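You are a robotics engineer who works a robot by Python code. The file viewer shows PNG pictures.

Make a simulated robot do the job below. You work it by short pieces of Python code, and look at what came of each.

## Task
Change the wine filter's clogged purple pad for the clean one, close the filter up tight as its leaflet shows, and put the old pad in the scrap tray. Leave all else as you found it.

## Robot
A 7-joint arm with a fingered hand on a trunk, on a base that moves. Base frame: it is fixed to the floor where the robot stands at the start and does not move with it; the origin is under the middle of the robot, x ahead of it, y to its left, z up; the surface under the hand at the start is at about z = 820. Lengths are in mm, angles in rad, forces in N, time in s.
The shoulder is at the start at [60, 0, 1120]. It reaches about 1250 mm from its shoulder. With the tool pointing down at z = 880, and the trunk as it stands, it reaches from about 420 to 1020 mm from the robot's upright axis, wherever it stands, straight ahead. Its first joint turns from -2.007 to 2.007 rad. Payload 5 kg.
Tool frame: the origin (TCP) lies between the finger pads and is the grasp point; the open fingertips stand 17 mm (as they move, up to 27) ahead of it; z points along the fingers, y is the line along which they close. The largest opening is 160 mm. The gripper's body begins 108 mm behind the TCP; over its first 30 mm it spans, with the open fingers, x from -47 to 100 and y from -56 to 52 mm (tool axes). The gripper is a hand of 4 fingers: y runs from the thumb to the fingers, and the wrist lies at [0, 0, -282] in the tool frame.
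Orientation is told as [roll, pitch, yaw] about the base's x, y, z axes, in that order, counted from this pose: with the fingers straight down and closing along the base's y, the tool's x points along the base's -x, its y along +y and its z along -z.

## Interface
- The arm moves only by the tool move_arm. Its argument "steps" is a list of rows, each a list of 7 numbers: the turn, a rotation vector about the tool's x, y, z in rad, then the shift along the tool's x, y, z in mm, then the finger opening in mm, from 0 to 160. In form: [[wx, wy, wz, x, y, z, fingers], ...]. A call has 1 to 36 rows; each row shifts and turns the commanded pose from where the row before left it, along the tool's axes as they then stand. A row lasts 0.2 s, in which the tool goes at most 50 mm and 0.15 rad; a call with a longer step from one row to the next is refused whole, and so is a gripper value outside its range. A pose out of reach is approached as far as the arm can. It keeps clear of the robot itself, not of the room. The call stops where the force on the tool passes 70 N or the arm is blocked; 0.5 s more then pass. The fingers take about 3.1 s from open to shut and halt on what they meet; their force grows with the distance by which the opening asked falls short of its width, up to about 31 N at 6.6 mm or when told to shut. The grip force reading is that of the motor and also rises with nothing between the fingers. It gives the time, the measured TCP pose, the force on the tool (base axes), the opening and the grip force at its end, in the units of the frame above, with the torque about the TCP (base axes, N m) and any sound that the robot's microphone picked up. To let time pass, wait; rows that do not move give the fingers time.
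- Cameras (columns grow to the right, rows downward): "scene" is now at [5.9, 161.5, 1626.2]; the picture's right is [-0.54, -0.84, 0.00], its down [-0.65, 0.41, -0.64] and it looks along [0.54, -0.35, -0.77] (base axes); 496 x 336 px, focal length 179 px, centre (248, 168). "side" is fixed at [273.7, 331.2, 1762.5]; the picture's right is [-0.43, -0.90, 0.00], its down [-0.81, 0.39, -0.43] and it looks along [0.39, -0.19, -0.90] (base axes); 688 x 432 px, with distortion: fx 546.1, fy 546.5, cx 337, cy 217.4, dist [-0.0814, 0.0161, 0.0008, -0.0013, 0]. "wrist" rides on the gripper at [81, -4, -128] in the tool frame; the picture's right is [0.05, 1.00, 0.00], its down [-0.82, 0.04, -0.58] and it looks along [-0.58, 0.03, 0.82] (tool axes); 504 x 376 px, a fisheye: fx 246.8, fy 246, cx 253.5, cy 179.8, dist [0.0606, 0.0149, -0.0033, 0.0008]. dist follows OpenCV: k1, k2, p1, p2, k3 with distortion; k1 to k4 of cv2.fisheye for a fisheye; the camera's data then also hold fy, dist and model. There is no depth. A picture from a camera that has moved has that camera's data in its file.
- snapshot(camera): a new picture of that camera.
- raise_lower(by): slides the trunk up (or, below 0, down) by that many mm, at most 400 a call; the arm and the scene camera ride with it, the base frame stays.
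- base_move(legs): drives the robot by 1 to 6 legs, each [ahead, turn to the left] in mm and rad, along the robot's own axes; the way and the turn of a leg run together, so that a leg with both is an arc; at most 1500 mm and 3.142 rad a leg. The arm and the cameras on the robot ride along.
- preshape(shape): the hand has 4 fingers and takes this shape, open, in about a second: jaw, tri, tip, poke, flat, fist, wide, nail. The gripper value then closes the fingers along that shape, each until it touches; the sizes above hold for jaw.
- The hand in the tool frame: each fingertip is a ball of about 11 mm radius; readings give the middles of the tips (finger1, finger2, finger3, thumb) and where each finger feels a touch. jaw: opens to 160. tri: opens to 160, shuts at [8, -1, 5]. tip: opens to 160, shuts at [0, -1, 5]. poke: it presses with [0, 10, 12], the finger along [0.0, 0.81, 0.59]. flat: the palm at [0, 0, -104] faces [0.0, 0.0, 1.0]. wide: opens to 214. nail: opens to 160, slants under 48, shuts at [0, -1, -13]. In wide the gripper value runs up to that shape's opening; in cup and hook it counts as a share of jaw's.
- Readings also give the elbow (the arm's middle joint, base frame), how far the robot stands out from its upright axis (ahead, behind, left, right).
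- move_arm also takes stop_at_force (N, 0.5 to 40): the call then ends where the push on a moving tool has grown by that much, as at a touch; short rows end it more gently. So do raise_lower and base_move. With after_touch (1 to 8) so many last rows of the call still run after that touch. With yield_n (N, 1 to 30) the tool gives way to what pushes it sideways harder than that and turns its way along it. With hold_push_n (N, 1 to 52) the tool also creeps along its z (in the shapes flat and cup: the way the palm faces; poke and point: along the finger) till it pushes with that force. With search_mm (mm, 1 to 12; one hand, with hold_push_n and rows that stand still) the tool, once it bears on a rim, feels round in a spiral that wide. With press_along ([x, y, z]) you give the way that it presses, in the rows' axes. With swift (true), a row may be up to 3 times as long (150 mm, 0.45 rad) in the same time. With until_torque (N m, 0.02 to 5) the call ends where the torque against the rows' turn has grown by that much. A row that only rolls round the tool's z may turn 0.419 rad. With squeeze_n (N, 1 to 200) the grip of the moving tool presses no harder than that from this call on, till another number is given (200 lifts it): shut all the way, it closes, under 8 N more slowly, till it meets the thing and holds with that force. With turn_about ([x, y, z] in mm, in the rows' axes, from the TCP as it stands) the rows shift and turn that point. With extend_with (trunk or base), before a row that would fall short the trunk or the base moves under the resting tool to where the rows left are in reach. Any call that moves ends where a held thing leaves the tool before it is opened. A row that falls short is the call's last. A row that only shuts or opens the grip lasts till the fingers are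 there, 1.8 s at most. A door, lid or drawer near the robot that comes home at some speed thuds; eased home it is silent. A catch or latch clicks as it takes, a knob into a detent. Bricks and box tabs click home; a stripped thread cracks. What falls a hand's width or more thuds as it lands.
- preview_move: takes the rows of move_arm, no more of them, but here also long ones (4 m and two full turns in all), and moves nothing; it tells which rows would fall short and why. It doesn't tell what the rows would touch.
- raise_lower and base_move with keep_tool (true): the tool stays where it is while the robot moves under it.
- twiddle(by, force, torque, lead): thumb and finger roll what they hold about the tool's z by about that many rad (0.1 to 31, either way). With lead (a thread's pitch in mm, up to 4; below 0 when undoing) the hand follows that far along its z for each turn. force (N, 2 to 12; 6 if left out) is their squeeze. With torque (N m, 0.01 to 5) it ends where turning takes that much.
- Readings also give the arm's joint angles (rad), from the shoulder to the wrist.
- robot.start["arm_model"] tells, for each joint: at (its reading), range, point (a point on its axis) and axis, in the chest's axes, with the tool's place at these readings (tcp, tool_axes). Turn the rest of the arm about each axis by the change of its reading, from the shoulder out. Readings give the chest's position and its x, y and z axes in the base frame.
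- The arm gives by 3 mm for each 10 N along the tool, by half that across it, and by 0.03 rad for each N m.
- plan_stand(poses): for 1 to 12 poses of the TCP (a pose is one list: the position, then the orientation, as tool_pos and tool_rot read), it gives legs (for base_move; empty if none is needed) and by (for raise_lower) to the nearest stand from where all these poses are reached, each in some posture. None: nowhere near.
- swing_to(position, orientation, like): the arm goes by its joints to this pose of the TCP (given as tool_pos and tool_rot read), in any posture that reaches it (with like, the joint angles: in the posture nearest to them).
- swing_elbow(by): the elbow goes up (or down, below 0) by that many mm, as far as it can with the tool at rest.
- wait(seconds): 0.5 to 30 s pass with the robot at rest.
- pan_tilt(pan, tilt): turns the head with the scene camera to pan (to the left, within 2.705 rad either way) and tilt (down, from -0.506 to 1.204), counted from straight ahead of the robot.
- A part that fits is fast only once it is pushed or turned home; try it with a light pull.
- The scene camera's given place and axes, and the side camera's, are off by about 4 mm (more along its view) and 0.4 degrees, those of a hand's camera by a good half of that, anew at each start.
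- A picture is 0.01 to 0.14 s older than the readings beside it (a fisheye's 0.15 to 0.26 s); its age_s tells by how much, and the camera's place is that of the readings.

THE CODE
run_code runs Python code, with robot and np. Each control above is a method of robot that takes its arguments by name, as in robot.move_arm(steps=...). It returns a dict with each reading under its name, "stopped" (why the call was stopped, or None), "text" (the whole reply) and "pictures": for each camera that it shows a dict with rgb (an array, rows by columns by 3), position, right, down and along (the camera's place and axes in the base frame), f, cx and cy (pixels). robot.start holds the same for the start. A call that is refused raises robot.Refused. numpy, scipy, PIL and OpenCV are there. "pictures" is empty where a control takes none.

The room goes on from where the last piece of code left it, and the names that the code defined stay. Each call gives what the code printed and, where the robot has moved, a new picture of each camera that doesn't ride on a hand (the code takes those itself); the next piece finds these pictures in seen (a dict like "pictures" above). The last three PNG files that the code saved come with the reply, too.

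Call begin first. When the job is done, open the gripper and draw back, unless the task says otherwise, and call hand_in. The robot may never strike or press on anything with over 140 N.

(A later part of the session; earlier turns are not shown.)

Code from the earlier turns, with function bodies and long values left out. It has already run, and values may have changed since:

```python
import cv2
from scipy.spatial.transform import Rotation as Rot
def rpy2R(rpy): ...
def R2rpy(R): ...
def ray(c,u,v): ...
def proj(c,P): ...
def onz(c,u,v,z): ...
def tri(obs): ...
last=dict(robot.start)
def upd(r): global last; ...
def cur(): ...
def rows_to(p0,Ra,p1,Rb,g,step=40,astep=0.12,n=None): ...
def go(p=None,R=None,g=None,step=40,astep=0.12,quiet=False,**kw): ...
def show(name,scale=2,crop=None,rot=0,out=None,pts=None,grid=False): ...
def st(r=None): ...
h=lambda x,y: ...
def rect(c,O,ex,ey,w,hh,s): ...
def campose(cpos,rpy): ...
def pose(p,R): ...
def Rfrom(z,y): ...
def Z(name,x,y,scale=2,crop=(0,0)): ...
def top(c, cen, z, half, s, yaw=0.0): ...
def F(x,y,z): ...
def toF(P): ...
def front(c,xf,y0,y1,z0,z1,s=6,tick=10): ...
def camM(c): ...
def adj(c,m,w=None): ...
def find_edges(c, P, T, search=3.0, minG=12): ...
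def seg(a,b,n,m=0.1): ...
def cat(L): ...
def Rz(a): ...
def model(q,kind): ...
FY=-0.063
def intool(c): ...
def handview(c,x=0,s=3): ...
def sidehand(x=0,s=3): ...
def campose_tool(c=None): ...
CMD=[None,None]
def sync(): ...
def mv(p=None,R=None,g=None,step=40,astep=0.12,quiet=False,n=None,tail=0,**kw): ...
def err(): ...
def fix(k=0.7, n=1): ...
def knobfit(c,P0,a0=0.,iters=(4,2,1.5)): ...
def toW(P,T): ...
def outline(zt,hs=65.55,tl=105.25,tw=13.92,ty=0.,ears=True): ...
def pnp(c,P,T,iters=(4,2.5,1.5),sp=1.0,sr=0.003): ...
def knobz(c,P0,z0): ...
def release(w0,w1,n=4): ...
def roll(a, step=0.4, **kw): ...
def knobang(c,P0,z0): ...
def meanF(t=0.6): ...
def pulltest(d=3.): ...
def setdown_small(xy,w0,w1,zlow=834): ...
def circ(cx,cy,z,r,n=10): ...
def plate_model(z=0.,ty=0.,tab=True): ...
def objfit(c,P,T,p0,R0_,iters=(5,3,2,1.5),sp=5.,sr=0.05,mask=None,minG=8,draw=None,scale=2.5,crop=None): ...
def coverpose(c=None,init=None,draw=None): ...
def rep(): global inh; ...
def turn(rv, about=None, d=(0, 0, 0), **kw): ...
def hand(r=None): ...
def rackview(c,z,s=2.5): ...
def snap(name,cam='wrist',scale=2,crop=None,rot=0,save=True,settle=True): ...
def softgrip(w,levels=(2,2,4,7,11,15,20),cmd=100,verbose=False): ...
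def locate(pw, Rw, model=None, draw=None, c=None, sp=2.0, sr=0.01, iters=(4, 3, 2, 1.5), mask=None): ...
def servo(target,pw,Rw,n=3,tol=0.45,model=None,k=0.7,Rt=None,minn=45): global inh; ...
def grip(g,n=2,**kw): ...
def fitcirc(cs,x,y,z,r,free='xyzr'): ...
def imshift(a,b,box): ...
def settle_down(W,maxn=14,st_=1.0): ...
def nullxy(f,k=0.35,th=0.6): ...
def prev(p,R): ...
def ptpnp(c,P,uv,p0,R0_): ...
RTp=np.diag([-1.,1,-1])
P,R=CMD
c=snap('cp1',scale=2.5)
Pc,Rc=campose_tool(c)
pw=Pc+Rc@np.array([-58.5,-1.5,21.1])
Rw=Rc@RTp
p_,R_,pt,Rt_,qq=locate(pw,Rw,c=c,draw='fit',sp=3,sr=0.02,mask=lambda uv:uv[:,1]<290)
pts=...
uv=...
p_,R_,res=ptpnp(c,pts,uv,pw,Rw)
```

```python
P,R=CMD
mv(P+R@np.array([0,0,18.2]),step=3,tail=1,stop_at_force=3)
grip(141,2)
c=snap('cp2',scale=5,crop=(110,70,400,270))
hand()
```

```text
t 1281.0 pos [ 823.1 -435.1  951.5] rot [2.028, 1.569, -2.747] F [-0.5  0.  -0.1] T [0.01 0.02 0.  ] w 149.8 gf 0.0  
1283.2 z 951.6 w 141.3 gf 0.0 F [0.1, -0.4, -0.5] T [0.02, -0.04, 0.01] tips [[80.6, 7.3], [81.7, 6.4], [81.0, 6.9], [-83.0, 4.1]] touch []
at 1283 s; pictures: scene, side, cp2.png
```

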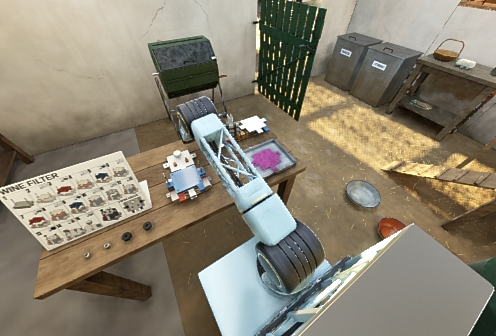

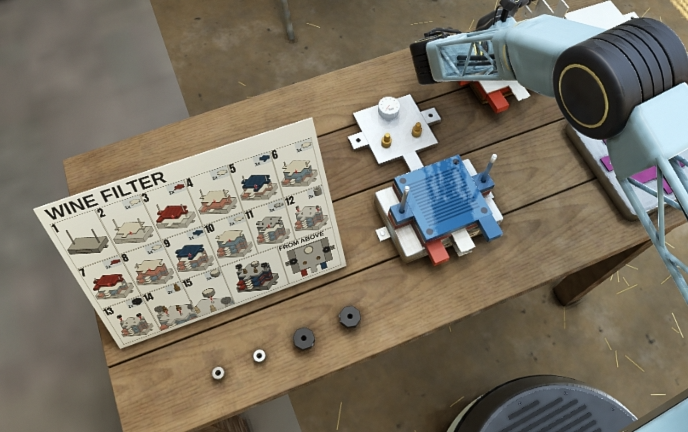

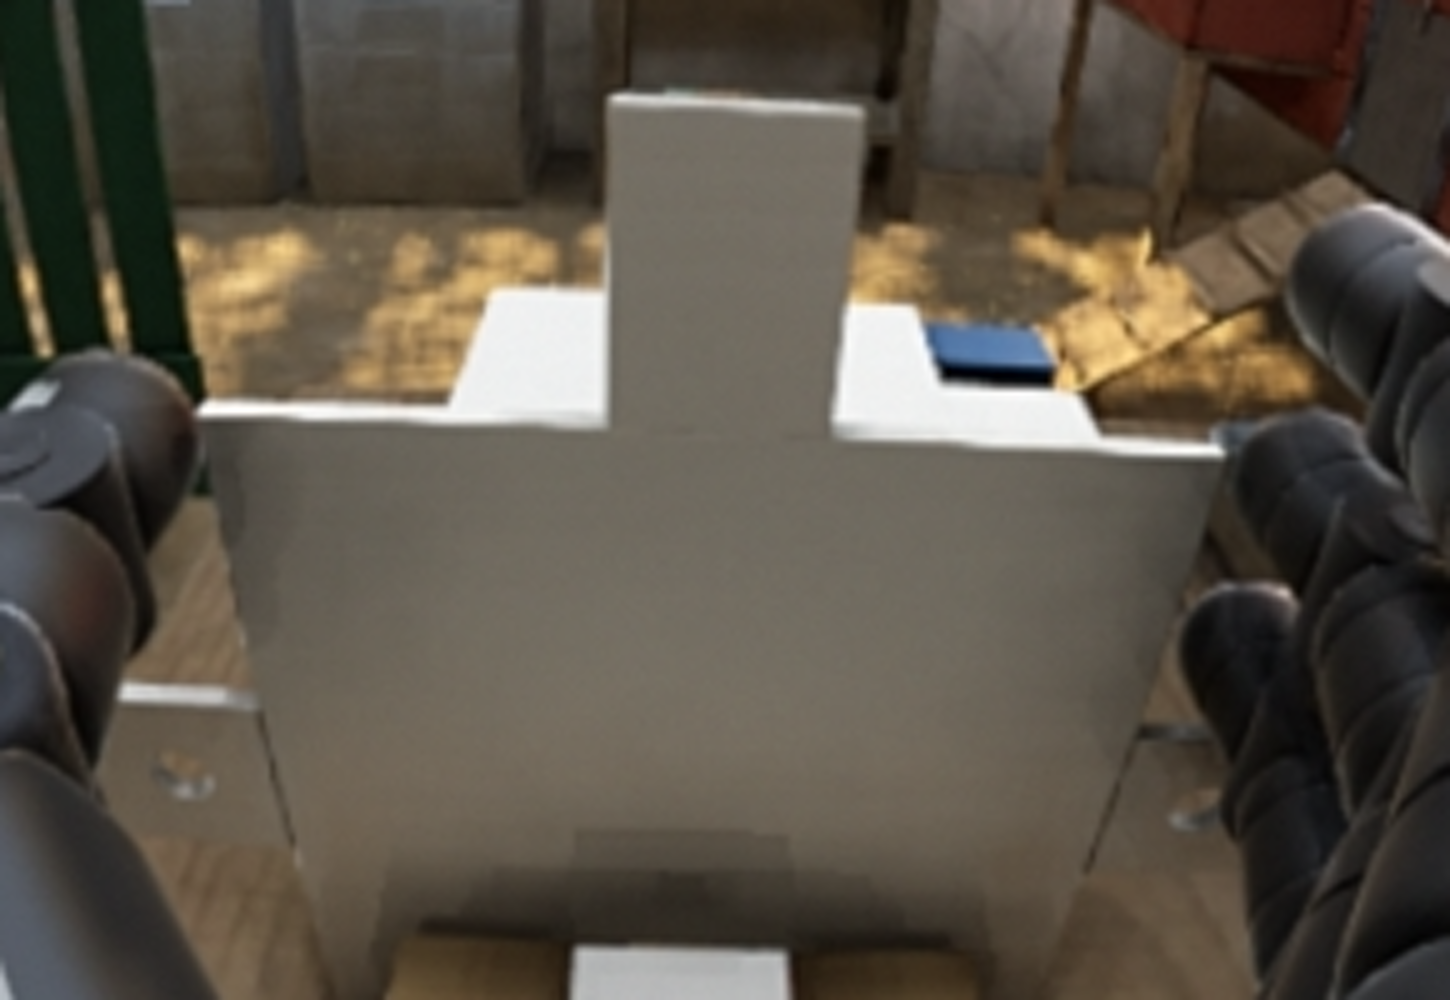

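```python
def uvc(L,scale,crop): return (np.array(L,float)+0.5)/scale-0.5+np.array(crop[:2])
PADPTS=[(-105.25,-13.92,0),(-105.25,13.92,0),(-65.55,-65.55,0),(-65.55,65.55,0),(-65.55,-13.92,0),(-65.55,13.92,0),(-15.5,-65.55,0),(-15.5,65.55,0),(0,-81.6,0),(15.5,-65.55,0),(15.5,65.55,0)]
uv=uvc([(609,106),(864,117),(198,417),(1227,458),(608,428),(833,436),(257,707),(1142,741),(183,776),(293,847),(1088,871)],5,(110,70))
Pc,Rc=campose_tool(c)
p_,R_,res=ptpnp(c,PADPTS,uv,Pc+Rc@np.array([-59,-1.4,3]),Rc@RTp)
print(Rc.T@(p_-Pc),Rot.from_matrix(Rc.T@R_@RTp.T).as_rotvec()*1e3,res)
```

```text
[-57.63  -1.14   2.27] [-0.84 -4.34  0.33] [0.52 0.47 0.93 0.06 0.26 0.29 0.4  0.02 0.79 0.24 0.13 0.06 0.84 0.71 1.36 0.07 0.29 0.02 0.72 0.19 0.37 0.4 ]
at 1283 s; pictures: none, as the robot has not moved
```

```python
P,R=CMD
mv(P+R@np.array([0.7,0,-0.3]),quiet=True,tail=1)
grip(137,2);hand()
for sq in (2,2,3,4):
    r=grip(100,3,squeeze_n=sq);hand()
print(last['touch'],last['fingertips'])
c=snap('cp3',scale=5,crop=(110,70,400,270))
```

```text
1285.0 z 953.9 w 137.8 gf 0.1 F [0.0, 0.0, -0.9] T [-0.01, 0.05, 0.0] tips [[79.6, 7.2], [79.2, 7.3], [80.2, 6.6], [-81.0, 3.9]] touch []
1286.4 z 953.9 w 126.1 gf 2.0 F [0.2, -0.7, 0.4] T [0.01, 0.03, 0.02] tips [[70.3, 7.4], [74.9, 6.0], [72.4, 6.2], [-79.2, 4.2]] touch [None, [64.3, 5.9], [64.3, 5.5], [-67.2, 3.8]]
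1287.1 z 953.9 w 125.2 gf 1.8 F [-0.6, 0.7, -0.5] T [0.01, 0.02, 0.06] tips [[70.3, 7.4], [72.7, 6.3], [72.4, 6.2], [-79.2, 4.2]] touch [None, [64.1, 6.1], [64.1, 5.1], [-67.7, 3.9]]
1287.8 z 953.9 w 125.1 gf 3.4 F [-0.1, 0.6, 0.0] T [0.02, 0.07, 0.06] tips [[70.3, 7.4], [72.7, 6.3], [72.4, 6.2], [-79.2, 4.2]] touch [None, [64.3, 6.1], [64.6, 5.5], [-67.6, 4.1]]
1288.5 z 953.9 w 125.0 gf 4.4 F [-0.8, 0.1, 1.1] T [0.01, 0.06, 0.06] tips [[68.3, 6.6], [72.7, 6.3], [72.4, 6.2], [-79.2, 4.2]] touch [None, [64.2, 5.7], [63.8, 4.7], [-67.8, 4.6]]
[None, [-0.1, 64.2, 5.7], [-29.7, 63.8, 4.7], [-0.3, -67.8, 4.6]] [[30.1, 68.3, 6.6], [0.5, 72.7, 6.3], [-29.8, 72.4, 6.2], [0.2, -79.2, 4.2]]
at 1289 s; pictures: scene, side, cp3.png
```

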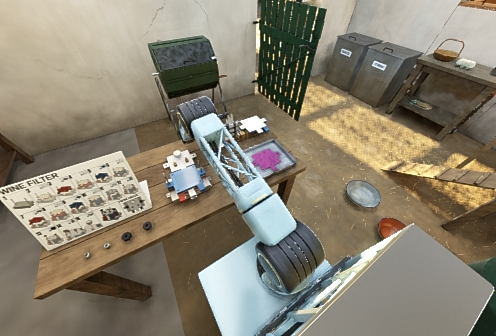

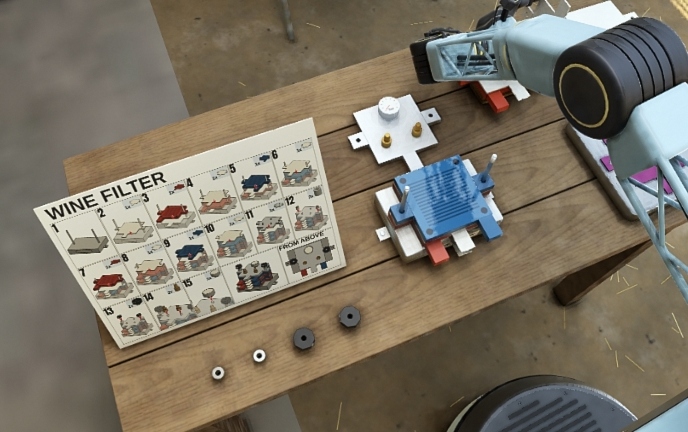

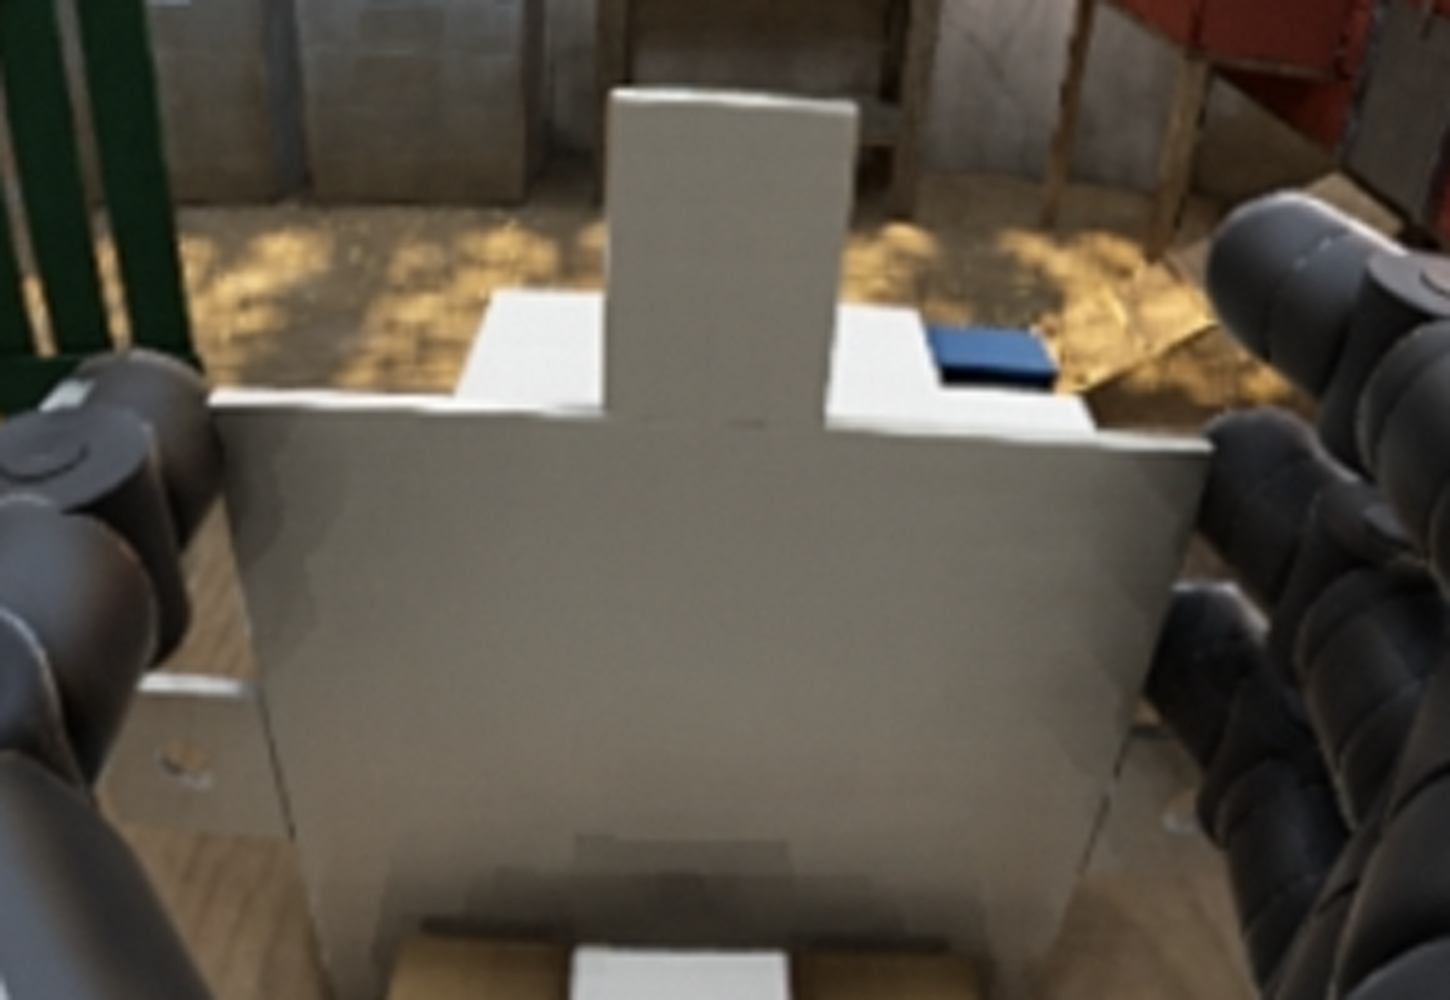

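```python
r=grip(100,3,squeeze_n=6);hand()
P,R=CMD;PADPICK=(P.copy(),R.copy())
r=mv(P+[0,0,20],step=3,stop_at_force=3,tail=1);hand()
c=snap('cp4',scale=5,crop=(110,70,400,290))
```

```text
1289.7 z 954.0 w 123.9 gf 5.6 F [0.2, -0.7, 0.3] T [0.0, 0.02, 0.05] tips [[68.2, 6.9], [72.7, 6.3], [72.4, 6.2], [-77.6, 4.3]] touch [None, [65.2, 5.5], [64.3, 5.4], [-66.7, 2.7]]
t 1291.5 pos [ 823.7 -435.4  974.4] rot [1.815, 1.567, -2.96] F [ 0.2 -1.  -0.3] T [-0.01 -0.03  0.02] w 123.9 gf 6.2  
    touch : [None, [0.2, 65.4, 5.0], [-29.9, 64.1, 5.7], [0.5, -67.2, 3.7]]
1291.5 z 974.4 w 123.9 gf 6.2 F [0.2, -1.0, -0.3] T [-0.01, -0.03, 0.02] tips [[68.2, 6.9], [72.7, 6.3], [72.4, 6.2], [-77.6, 4.3]] touch [None, [65.4, 5.0], [64.1, 5.7], [-67.2, 3.7]]
at 1292 s; pictures: scene, side, cp4.png
```

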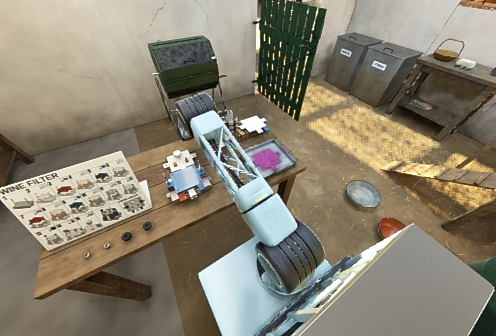

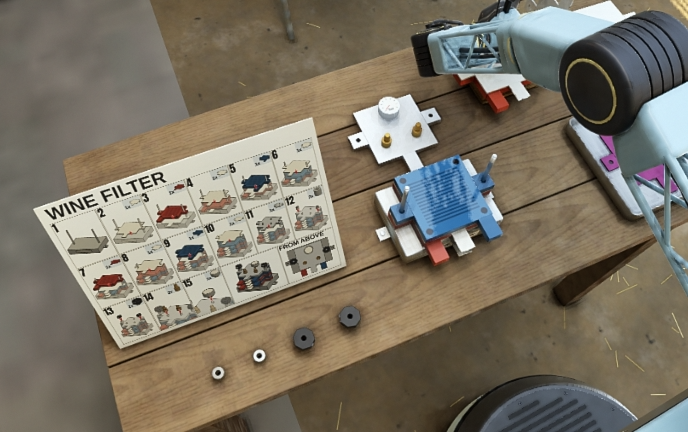

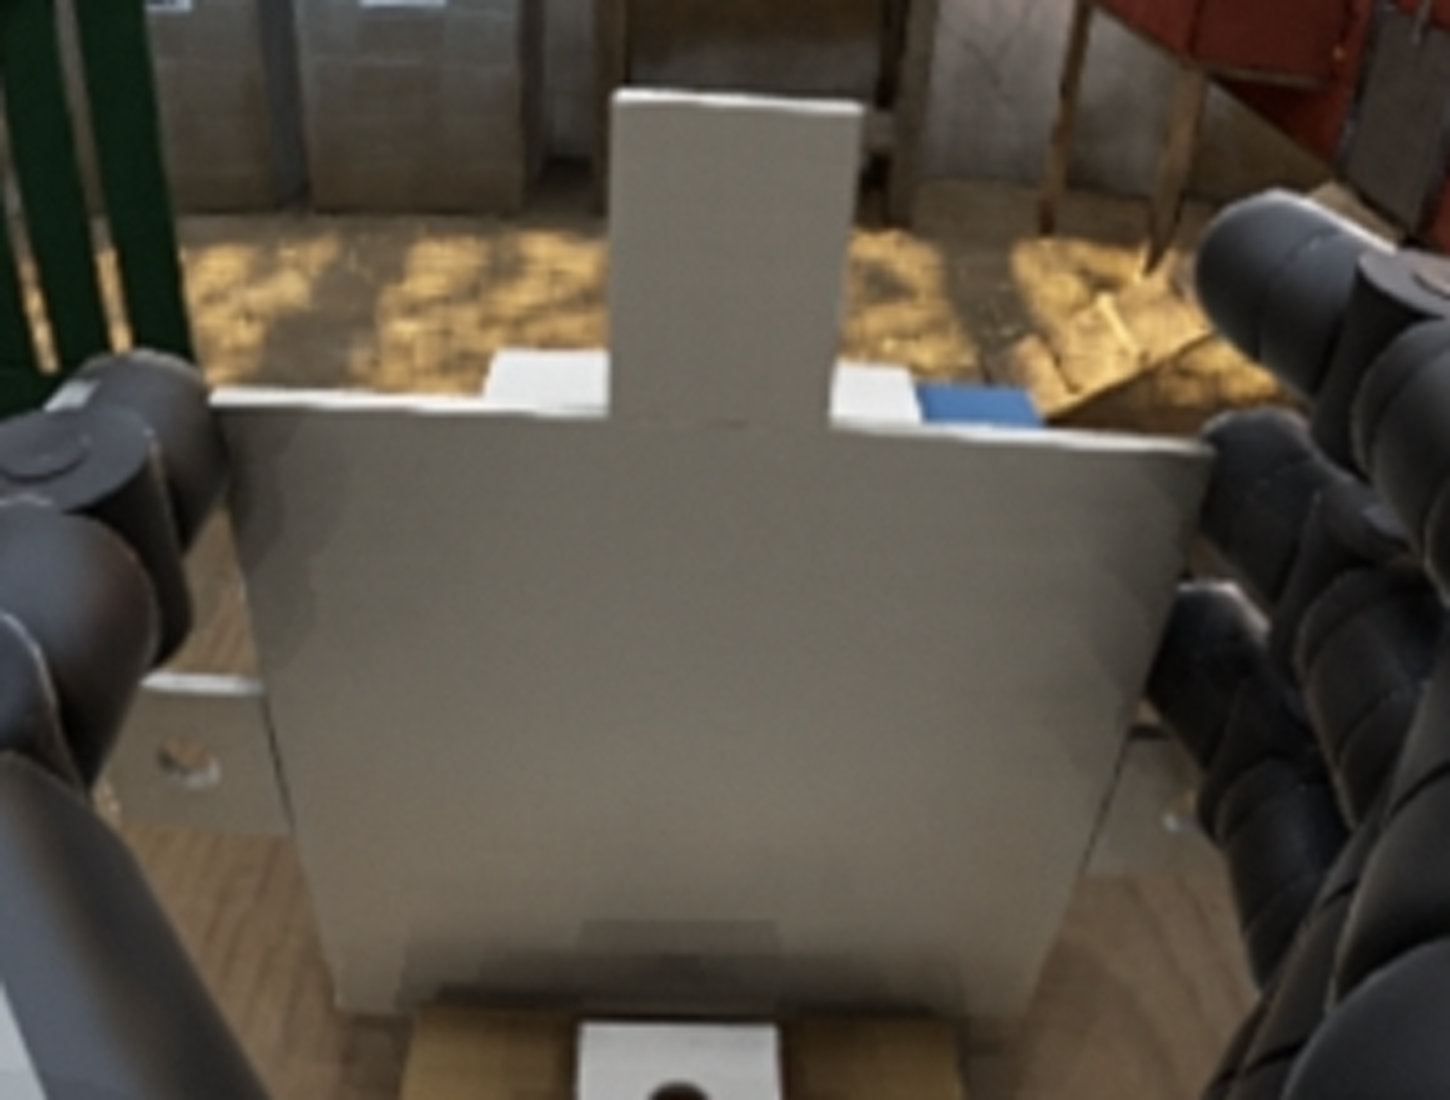

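```python
P,R=CMD
r=mv(P+[0,0,30],step=5,stop_at_force=3)
r=mv(P+[0,0,70],step=10,tail=1);hand()
c=snap('cp5',scale=3,crop=(80,50,430,330))
print(toF(CMD[0]))
RV=rpy2R([0,0,FY+np.pi/2])
print(prev(F(250,-330,930),RV))
```

```text
t 1293.7 pos [ 822.7 -434.9 1003.5] rot [1.888, 1.567, -2.886] F [-1.   0.6  0.2] T [ 0.01 -0.02 -0.04] w 123.9 gf 6.6  
    touch : [None, [-0.6, 64.8, 5.5], [-30.8, 64.5, 5.1], [0.3, -66.4, 2.6]]
t 1295.2 pos [ 823.5 -434.9 1043.3] rot [2.013, 1.57, -2.763] F [ 0.6  1.  -0.9] T [ 0.01 -0.03  0.02] w 123.9 gf 6.0  
    touch : [None, [-0.5, 64.0, 5.3], [-30.3, 63.7, 5.0], [0.2, -67.7, 3.1]]
1295.2 z 1043.3 w 123.9 gf 6.0 F [0.6, 1.0, -0.9] T [0.01, -0.03, 0.02] tips [[68.2, 6.9], [72.7, 6.3], [72.4, 6.2], [-77.6, 4.3]] touch [None, [64.0, 5.3], [63.7, 5.0], [-67.7, 3.1]]
[ 250.  -379.9 1043.7]
every row is in reach
fingertips at the last pose, as now bent (base frame): [[756.0, -411.0, 923.0], [753.0, -380.0, 924.0], [755.0, -351.0, 924.0], [904.0, -390.0, 925.0]]
None
at 1296 s; pictures: scene, side, cp5.png
```

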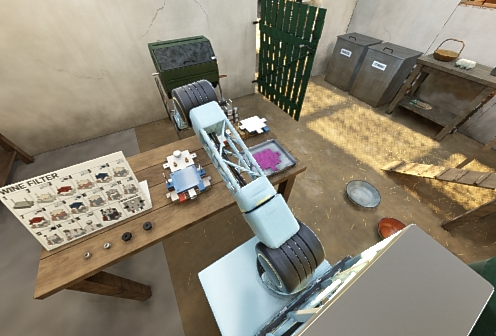

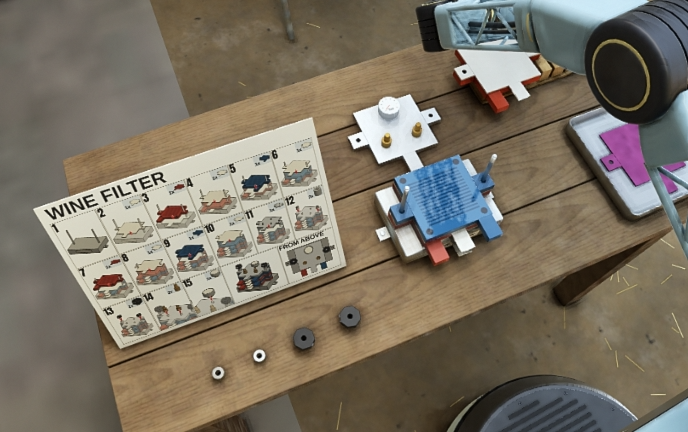

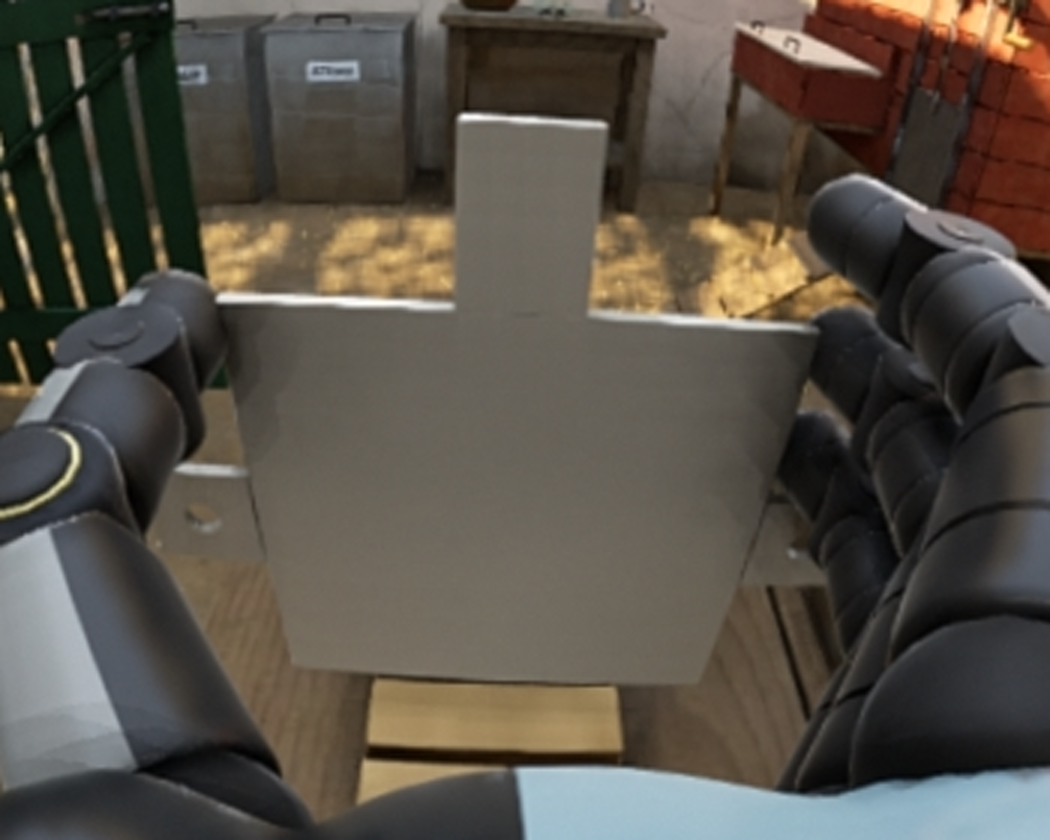

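```python
RH0=CMD[1].copy()
rv=Rot.from_matrix(RV@RH0.T).as_rotvec();print(rv)
Rm=lambda f: Rot.from_rotvec(rv*f).as_matrix()@RH0
mv(F(250,-360,1015),Rm(0.5),step=10,astep=0.07,tail=1);hand()
c=snap('cp6',scale=3,crop=(80,50,430,330))
print(last['joint angles'])
```

```text
[ 1.57 -0.1   0.  ]
t 1298.5 pos [ 823.6 -414.4 1015. ] rot [0.005, 0.786, 1.513] F [ 0.7  0.5 -1.1] T [-0.01  0.    0.03] w 123.9 gf 6.0  
    touch : [None, [0.4, 65.0, 4.5], [-30.2, 63.9, 5.1], [0.3, -67.3, 3.6]]
1298.5 z 1015.0 w 123.9 gf 6.0 F [0.7, 0.5, -1.1] T [-0.01, 0.0, 0.03] tips [[68.2, 6.9], [72.7, 6.3], [72.4, 6.2], [-77.6, 4.3]] touch [None, [65.0, 4.5], [63.9, 5.1], [-67.3, 3.6]]
[0.204, 0.855, 0.267, 1.292, -1.049, 1.295, -2.646]
at 1299 s; pictures: scene, side, cp6.png
```

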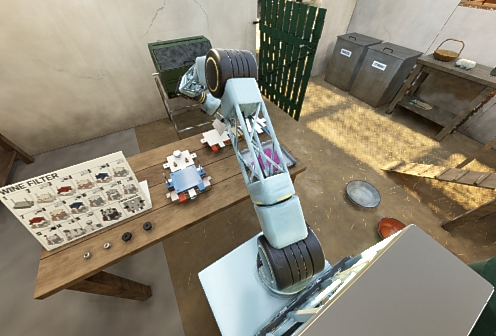

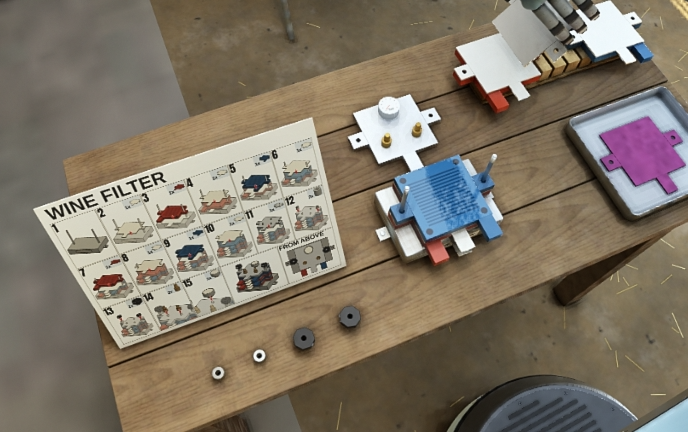

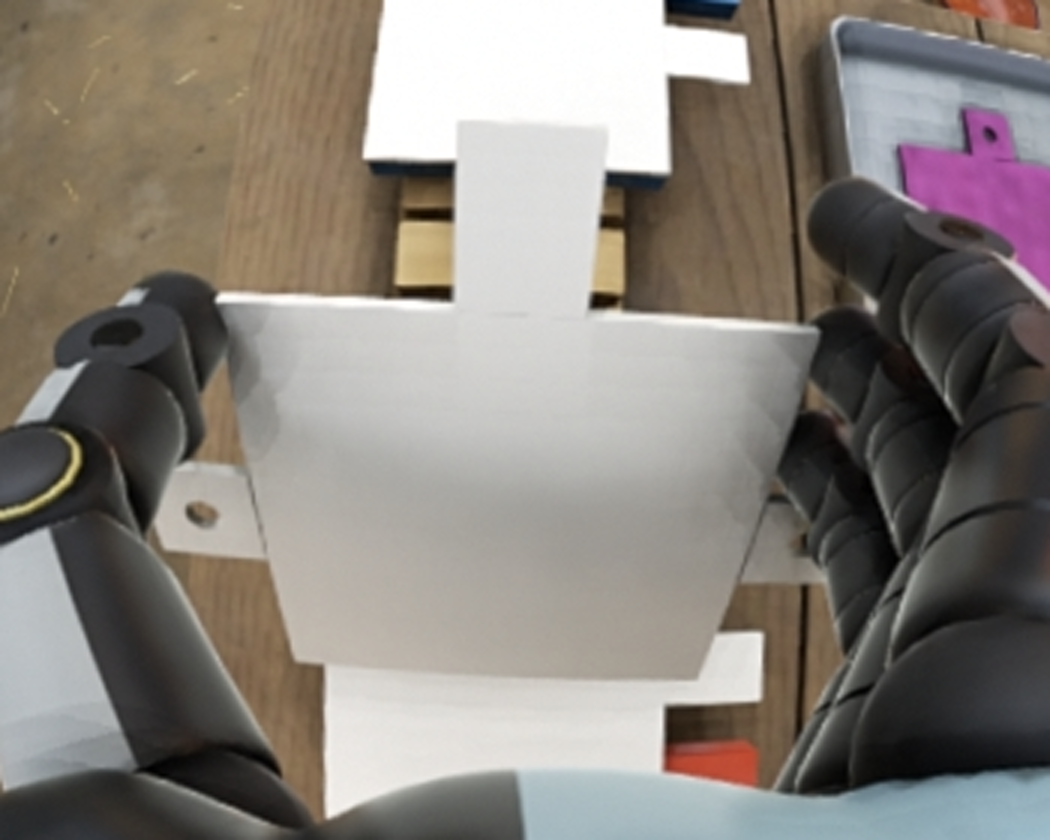

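```python
mv(F(250,-330,985),[0,0,FY+0.9],step=10,astep=0.07,tail=1);hand()
c=snap('cp7',scale=3,crop=(80,50,430,330))
RT=RTp.copy()
inh=(np.array([-59,-1.4,5.]),RTp)
p_,R_,qq=coverpose(c,init=inh,draw='fit');print(p_,Rot.from_matrix(R_@RTp.T).as_rotvec()*1e3,qq)
print(last['joint angles'])
```

```text
t 1302.7 pos [ 825.6 -385.3  984.5] rot [-0.002, 0.003, 0.834] F [-0.5  0.3  0.2] T [-0.03  0.01 -0.01] w 123.9 gf 6.2  
    touch : [None, [-0.4, 64.9, 4.8], [-30.3, 63.8, 4.4], [-0.4, -66.2, 4.5]]
1302.7 z 984.5 w 123.9 gf 6.2 F [-0.5, 0.3, 0.2] T [-0.03, 0.01, -0.01] tips [[67.1, 7.2], [72.7, 6.3], [72.4, 6.2], [-77.6, 4.3]] touch [None, [64.9, 4.8], [63.8, 4.4], [-66.2, 4.5]]
[-58.07  -1.88   5.33] [-13.11 -12.     8.2 ] (64, 0.23)
[0.536, 0.883, 0.529, 1.194, -0.442, 1.176, -2.412]
at 1303 s; pictures: scene, side, cp7.png, fit.png
```

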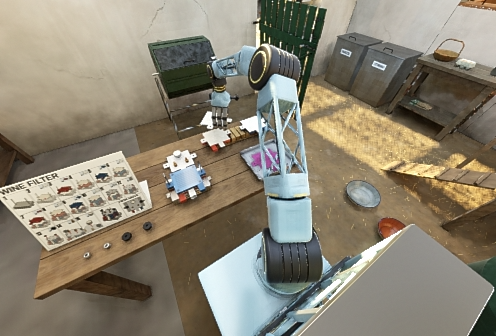

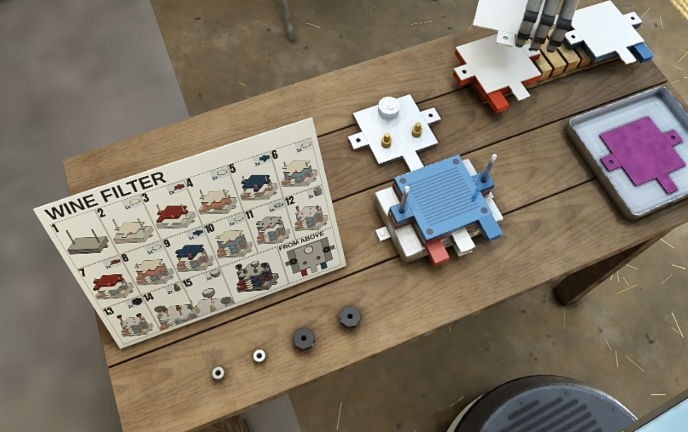

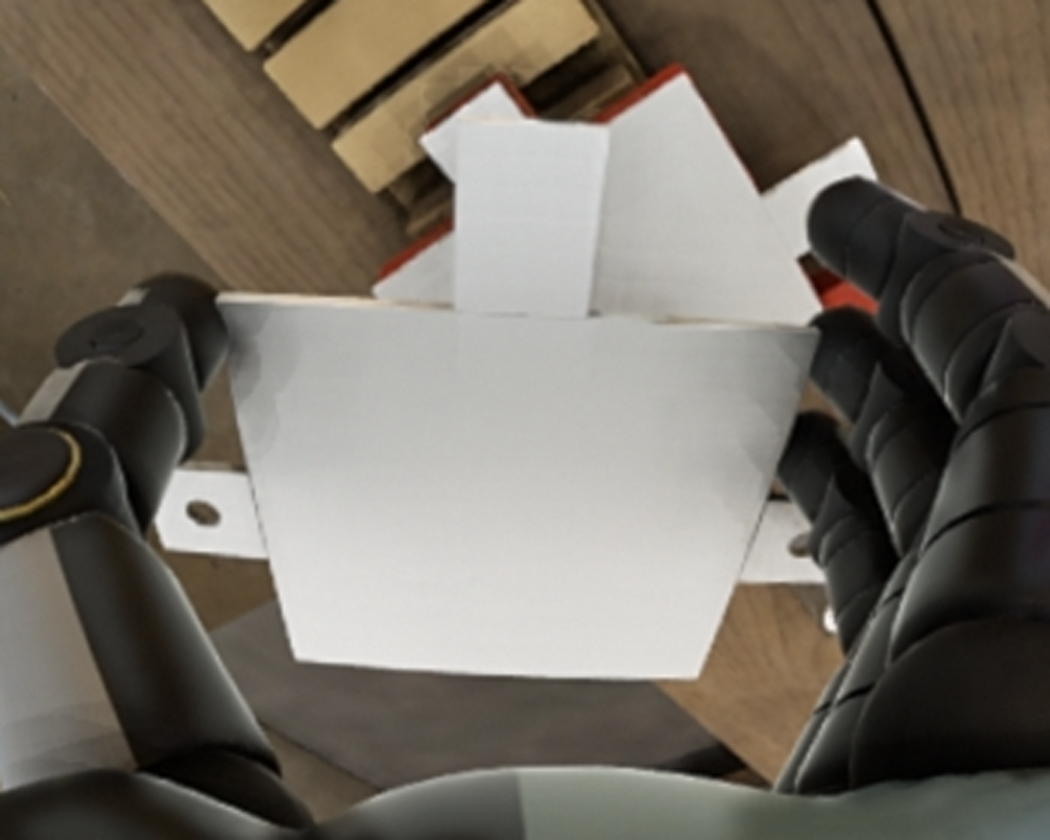

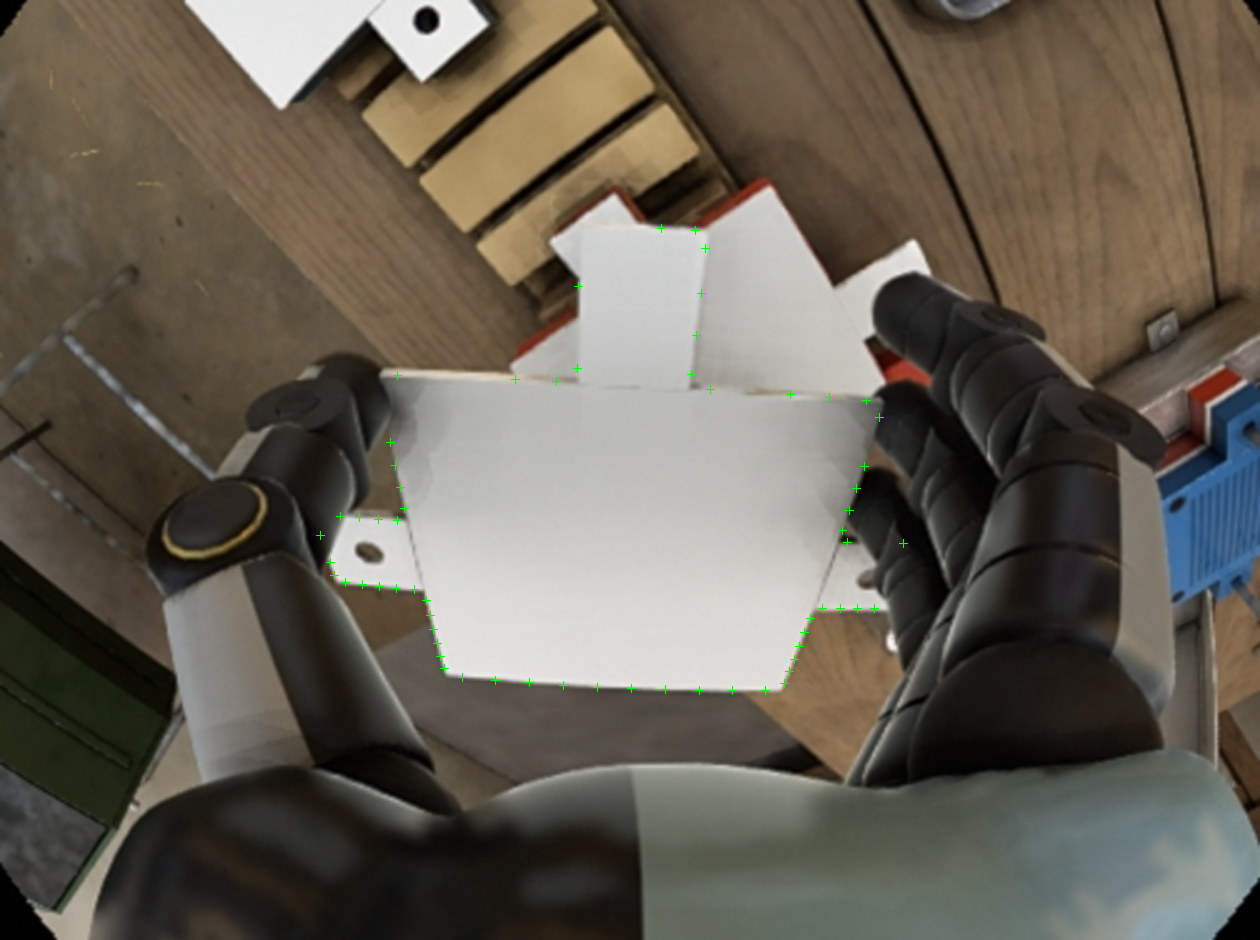

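```python
inh=(p_,R_)
mv(F(220,-260,1040),[0,0,FY+0.4],step=15,astep=0.08,quiet=True)
mv(F(20,0,1040),[0,0,FY],step=20,astep=0.08,quiet=True)
mv(F(20,0,1012),step=8,tail=1)
c=snap('i0',scale=2.5)
p_,R_,qq=coverpose(c,init=inh);print(p_,Rot.from_matrix(R_@RTp.T).as_rotvec()*1e3,qq);inh=(p_,R_)
```

```text
t 1310.2 pos [ 616.4  -39.6 1011.8] rot [-0.004, 0.005, -0.062] F [-1.   0.8  0.9] T [0.01 0.02 0.01] w 123.9 gf 5.5  
    touch : [None, [0.5, 65.0, 4.8], [-29.7, 63.7, 4.4], [0.5, -66.9, 4.5]]
[-57.58  -1.77   5.33] [-11.74 -11.4    8.86] (73, 0.22)
at 1311 s; pictures: scene, side, i0.png
```

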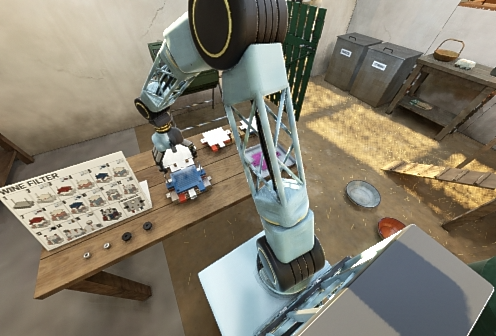

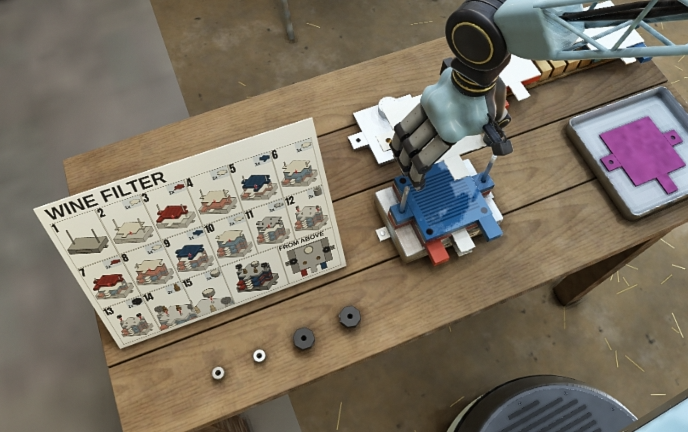

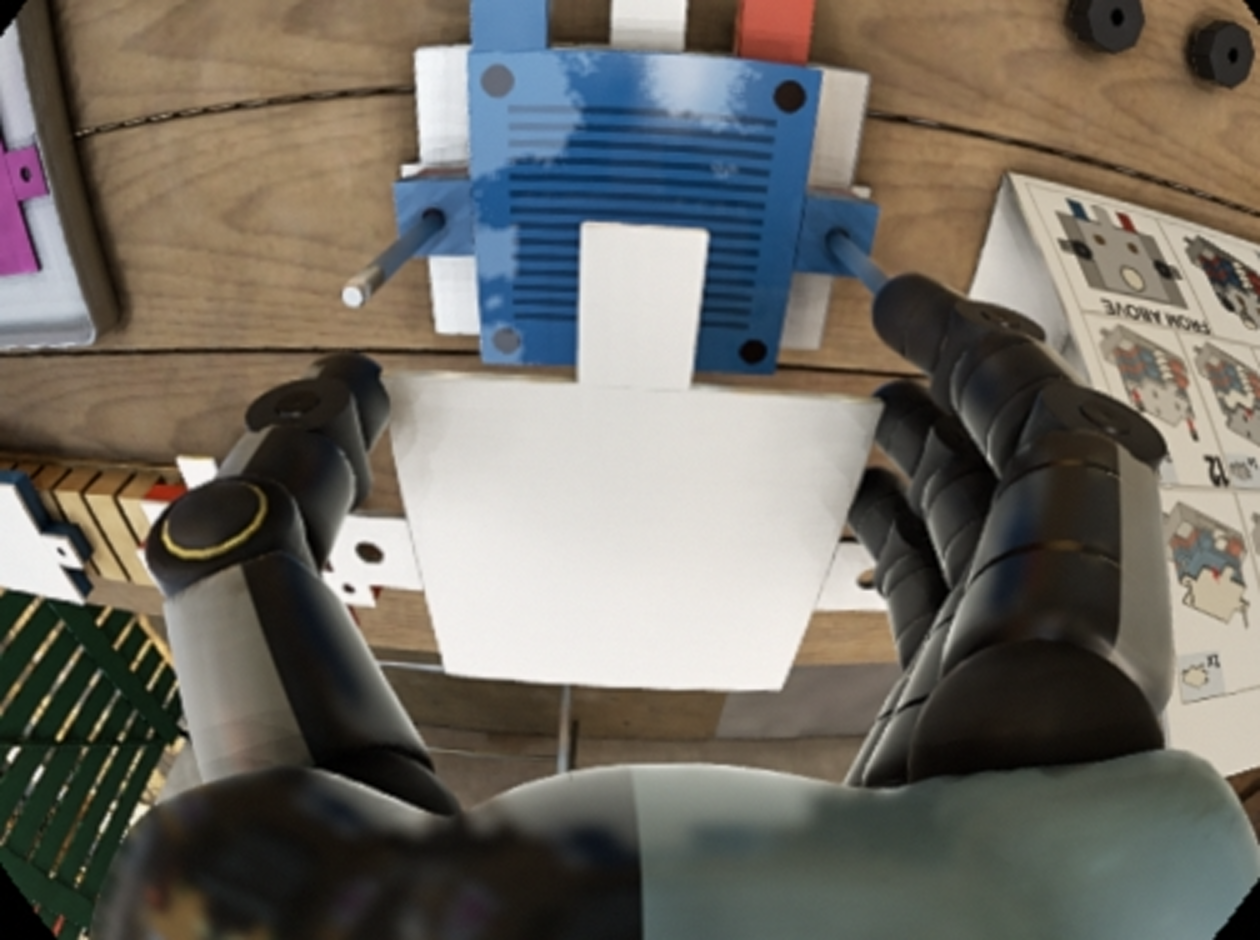

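```python
BM=plate_model(ty=-49.)
def heldmask(c,margin=4):
    # pixels hidden by the held plate or by the fingers
    p,R=inh;ci=intool(c);m=np.zeros(c['rgb'].shape[:2],np.uint8)
    def poly(Q):
        Q=np.array(Q,float);E=np.concatenate([np.linspace(Q[i],Q[(i+1)%len(Q)],12) for i in range(len(Q))])
        cv2.fillPoly(m,[np.round(proj(ci,np.c_[E,np.zeros(len(E))]@R.T+p)).astype(np.int32)],1)
    hs=65.55
    poly([(-hs,-hs),(hs,-hs),(hs,hs),(-hs,hs)]);poly([(-15.5,-97.3),(15.5,-97.3),(15.5,97.3),(-15.5,97.3)]);poly([(-105.3,-14),(-hs,-14),(-hs,14),(-105.3,14)])
    for Q in ([(390,350),(310,350),(140,530),(200,780),(470,820),(345,590),(395,420)],[(870,270),(960,270),(1180,430),(1180,760),(830,800),(890,640),(840,500),(870,400)],[(0,780),(1260,740),(1260,940),(0,940)]):
        cv2.fillPoly(m,[(np.array(Q)/2.5).astype(np.int32)],1)
    m=cv2.dilate(m,np.ones((2*margin+1,2*margin+1),np.uint8))
    def f(uv):
        u=np.clip(np.round(uv[:,0]).astype(int),0,m.shape[1]-1);v=np.clip(np.round(uv[:,1]).astype(int),0,m.shape[0]-1)
        return m[v,u]==0
    return f
def rodtip(c,uv,p_,R_,h):
    o=np.array(c['position']);d=ray(c,np.array(uv,float).reshape(1,2))[0] if True else None
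    o=R_.T@(o-p_);d=R_.T@d
    return o+d*(h-o[2])/d[2]
pb,Rb,pt,Rt_,qq=locate(F(0,0,897.7),Rz(FY),model=BM,c=c,draw='fit',mask=heldmask(c))
print(toF(pb),Rot.from_matrix(Rz(-FY)@Rb).as_rotvec()*1e3,pt,qq)
show('i0',14,crop=(125,70,195,135),out='z1',pts=np.array([pb+Rb@np.array([0,-81.6,z]) for z in (0,84.3)]))
```

```text
[ -0.96   1.07 895.92] [-1.67 -2.88  0.34] [ 20.12  -0.4  115.13] (63, 0.23)
at 1311 s; pictures: fit.png, z1.png
```

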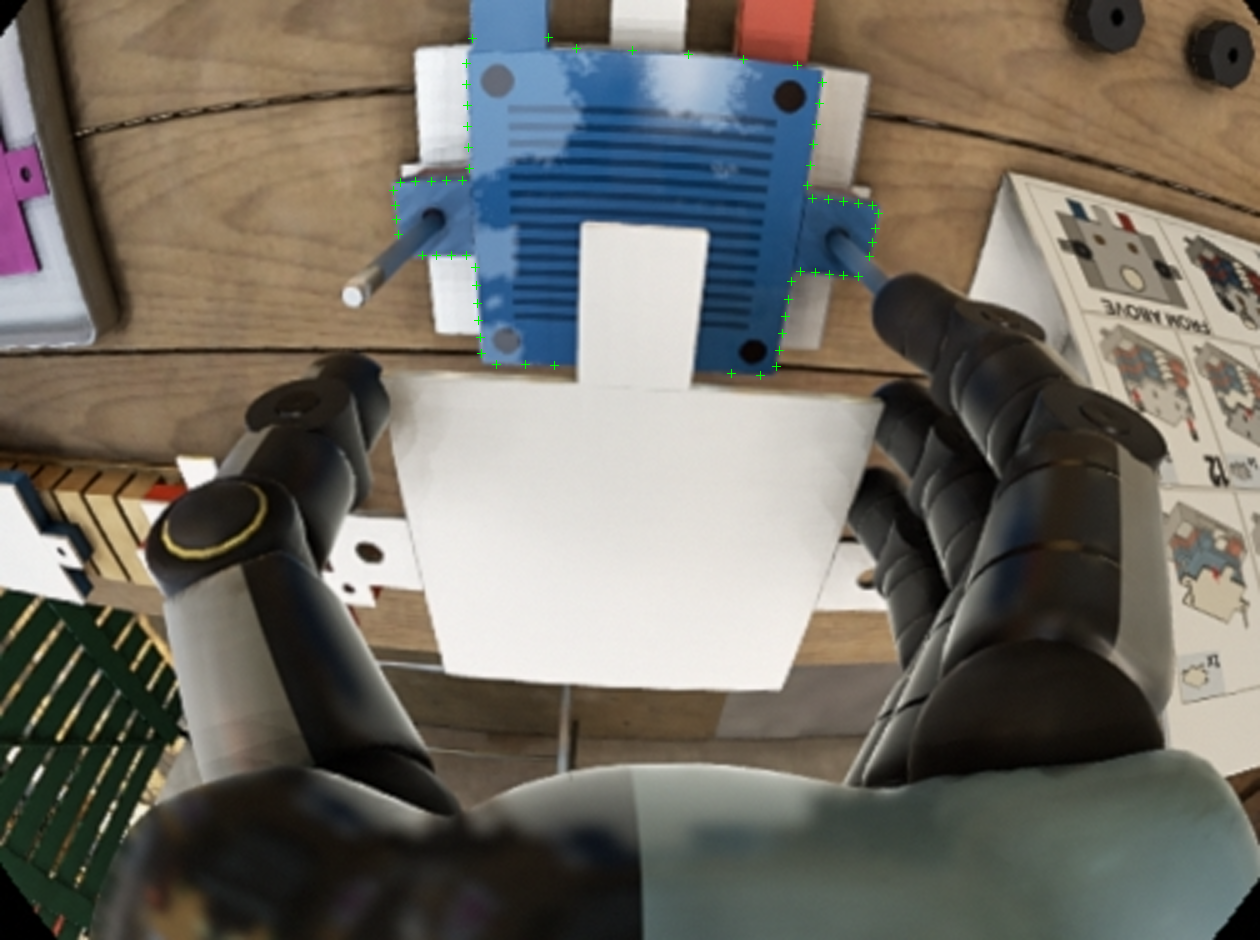

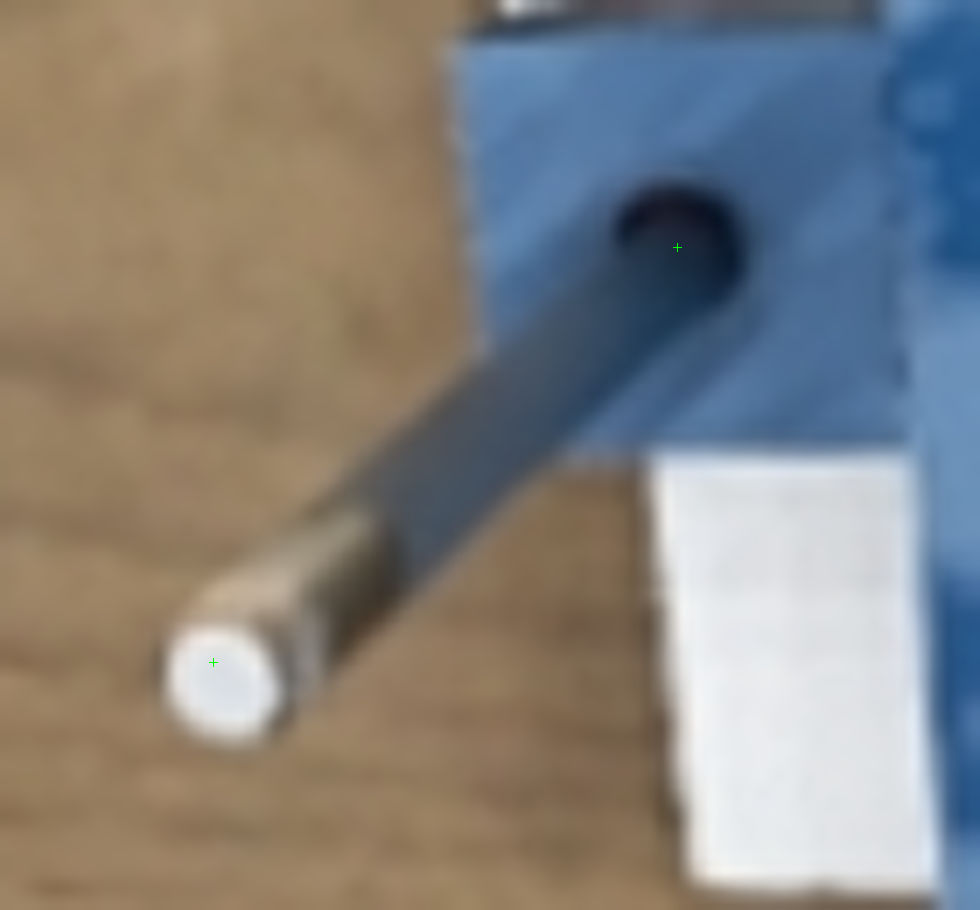

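```python
def rodtip(c,uv,p_,R_,h):
    o,d=ray(c,*uv);o=R_.T@(o-p_);d=R_.T@d
    return o+d*(h-o[2])/d[2]
print(rodtip(c,uvc([(222,684)],14,(125,70))[0],pb,Rb,84.3))
show('i0',14,crop=(305,70,375,135),out='z1',pts=np.array([pb+Rb@np.array([0,81.6,z]) for z in (0,20,40,84.3)]))
def pose_for(pw,Rw):
    R=Rw@inh[1].T;return pw-R@inh[0],R
P,R=pose_for(F(0,0.5,1006),Rz(FY))
mv(P,R,step=10,tail=1)
c=snap('i1',scale=2.5,save=False)
p_,R_,qq=coverpose(c,init=inh);print(p_,Rot.from_matrix(R_@RTp.T).as_rotvec()*1e3,qq);inh=(p_,R_)
pb,Rb,pt,Rt_,qq=locate(F(-1,1,896.5),Rz(FY),model=BM,c=c,draw='fit',mask=heldmask(c),sr=0.004)
print(toF(pb),Rot.from_matrix(Rz(-FY)@Rb).as_rotvec()*1e3,pt,qq)
print('held in lower frame',Rt_.T@(inh[0]-pt),Rot.from_matrix(Rt_.T@inh[1]).as_rotvec()*1e3)
show('i1',14,crop=(120,175,190,245),out='z2',pts=np.array([pb+Rb@np.array([0.9,-81.3,z]) for z in (84.3,)]))
```

```text
[  1.21 -81.29  84.3 ]
t 1312.7 pos [ 539.3  -33.2 1011.1] rot [-0.009, 0.015, -0.062] F [-0.9  0.7  0.1] T [ 0.01  0.02 -0.02] w 123.9 gf 6.1  
    touch : [None, [-0.4, 64.8, 4.3], [-30.2, 63.2, 4.8], [0.3, -66.9, 4.3]]
[-58.13  -1.9    5.26] [-14.6   -5.05   9.83] (70, 0.15)
[ -0.82  -0.07 896.5 ] [1.9  0.63 1.99] [-58.24  -2.51 114.28] (40, 0.28)
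held in lower frame [  1.63   1.89 108.99] [ 2.8  10.83 -9.44]
at 1313 s; pictures: scene, side, z1.png, fit.png, z2.png
```

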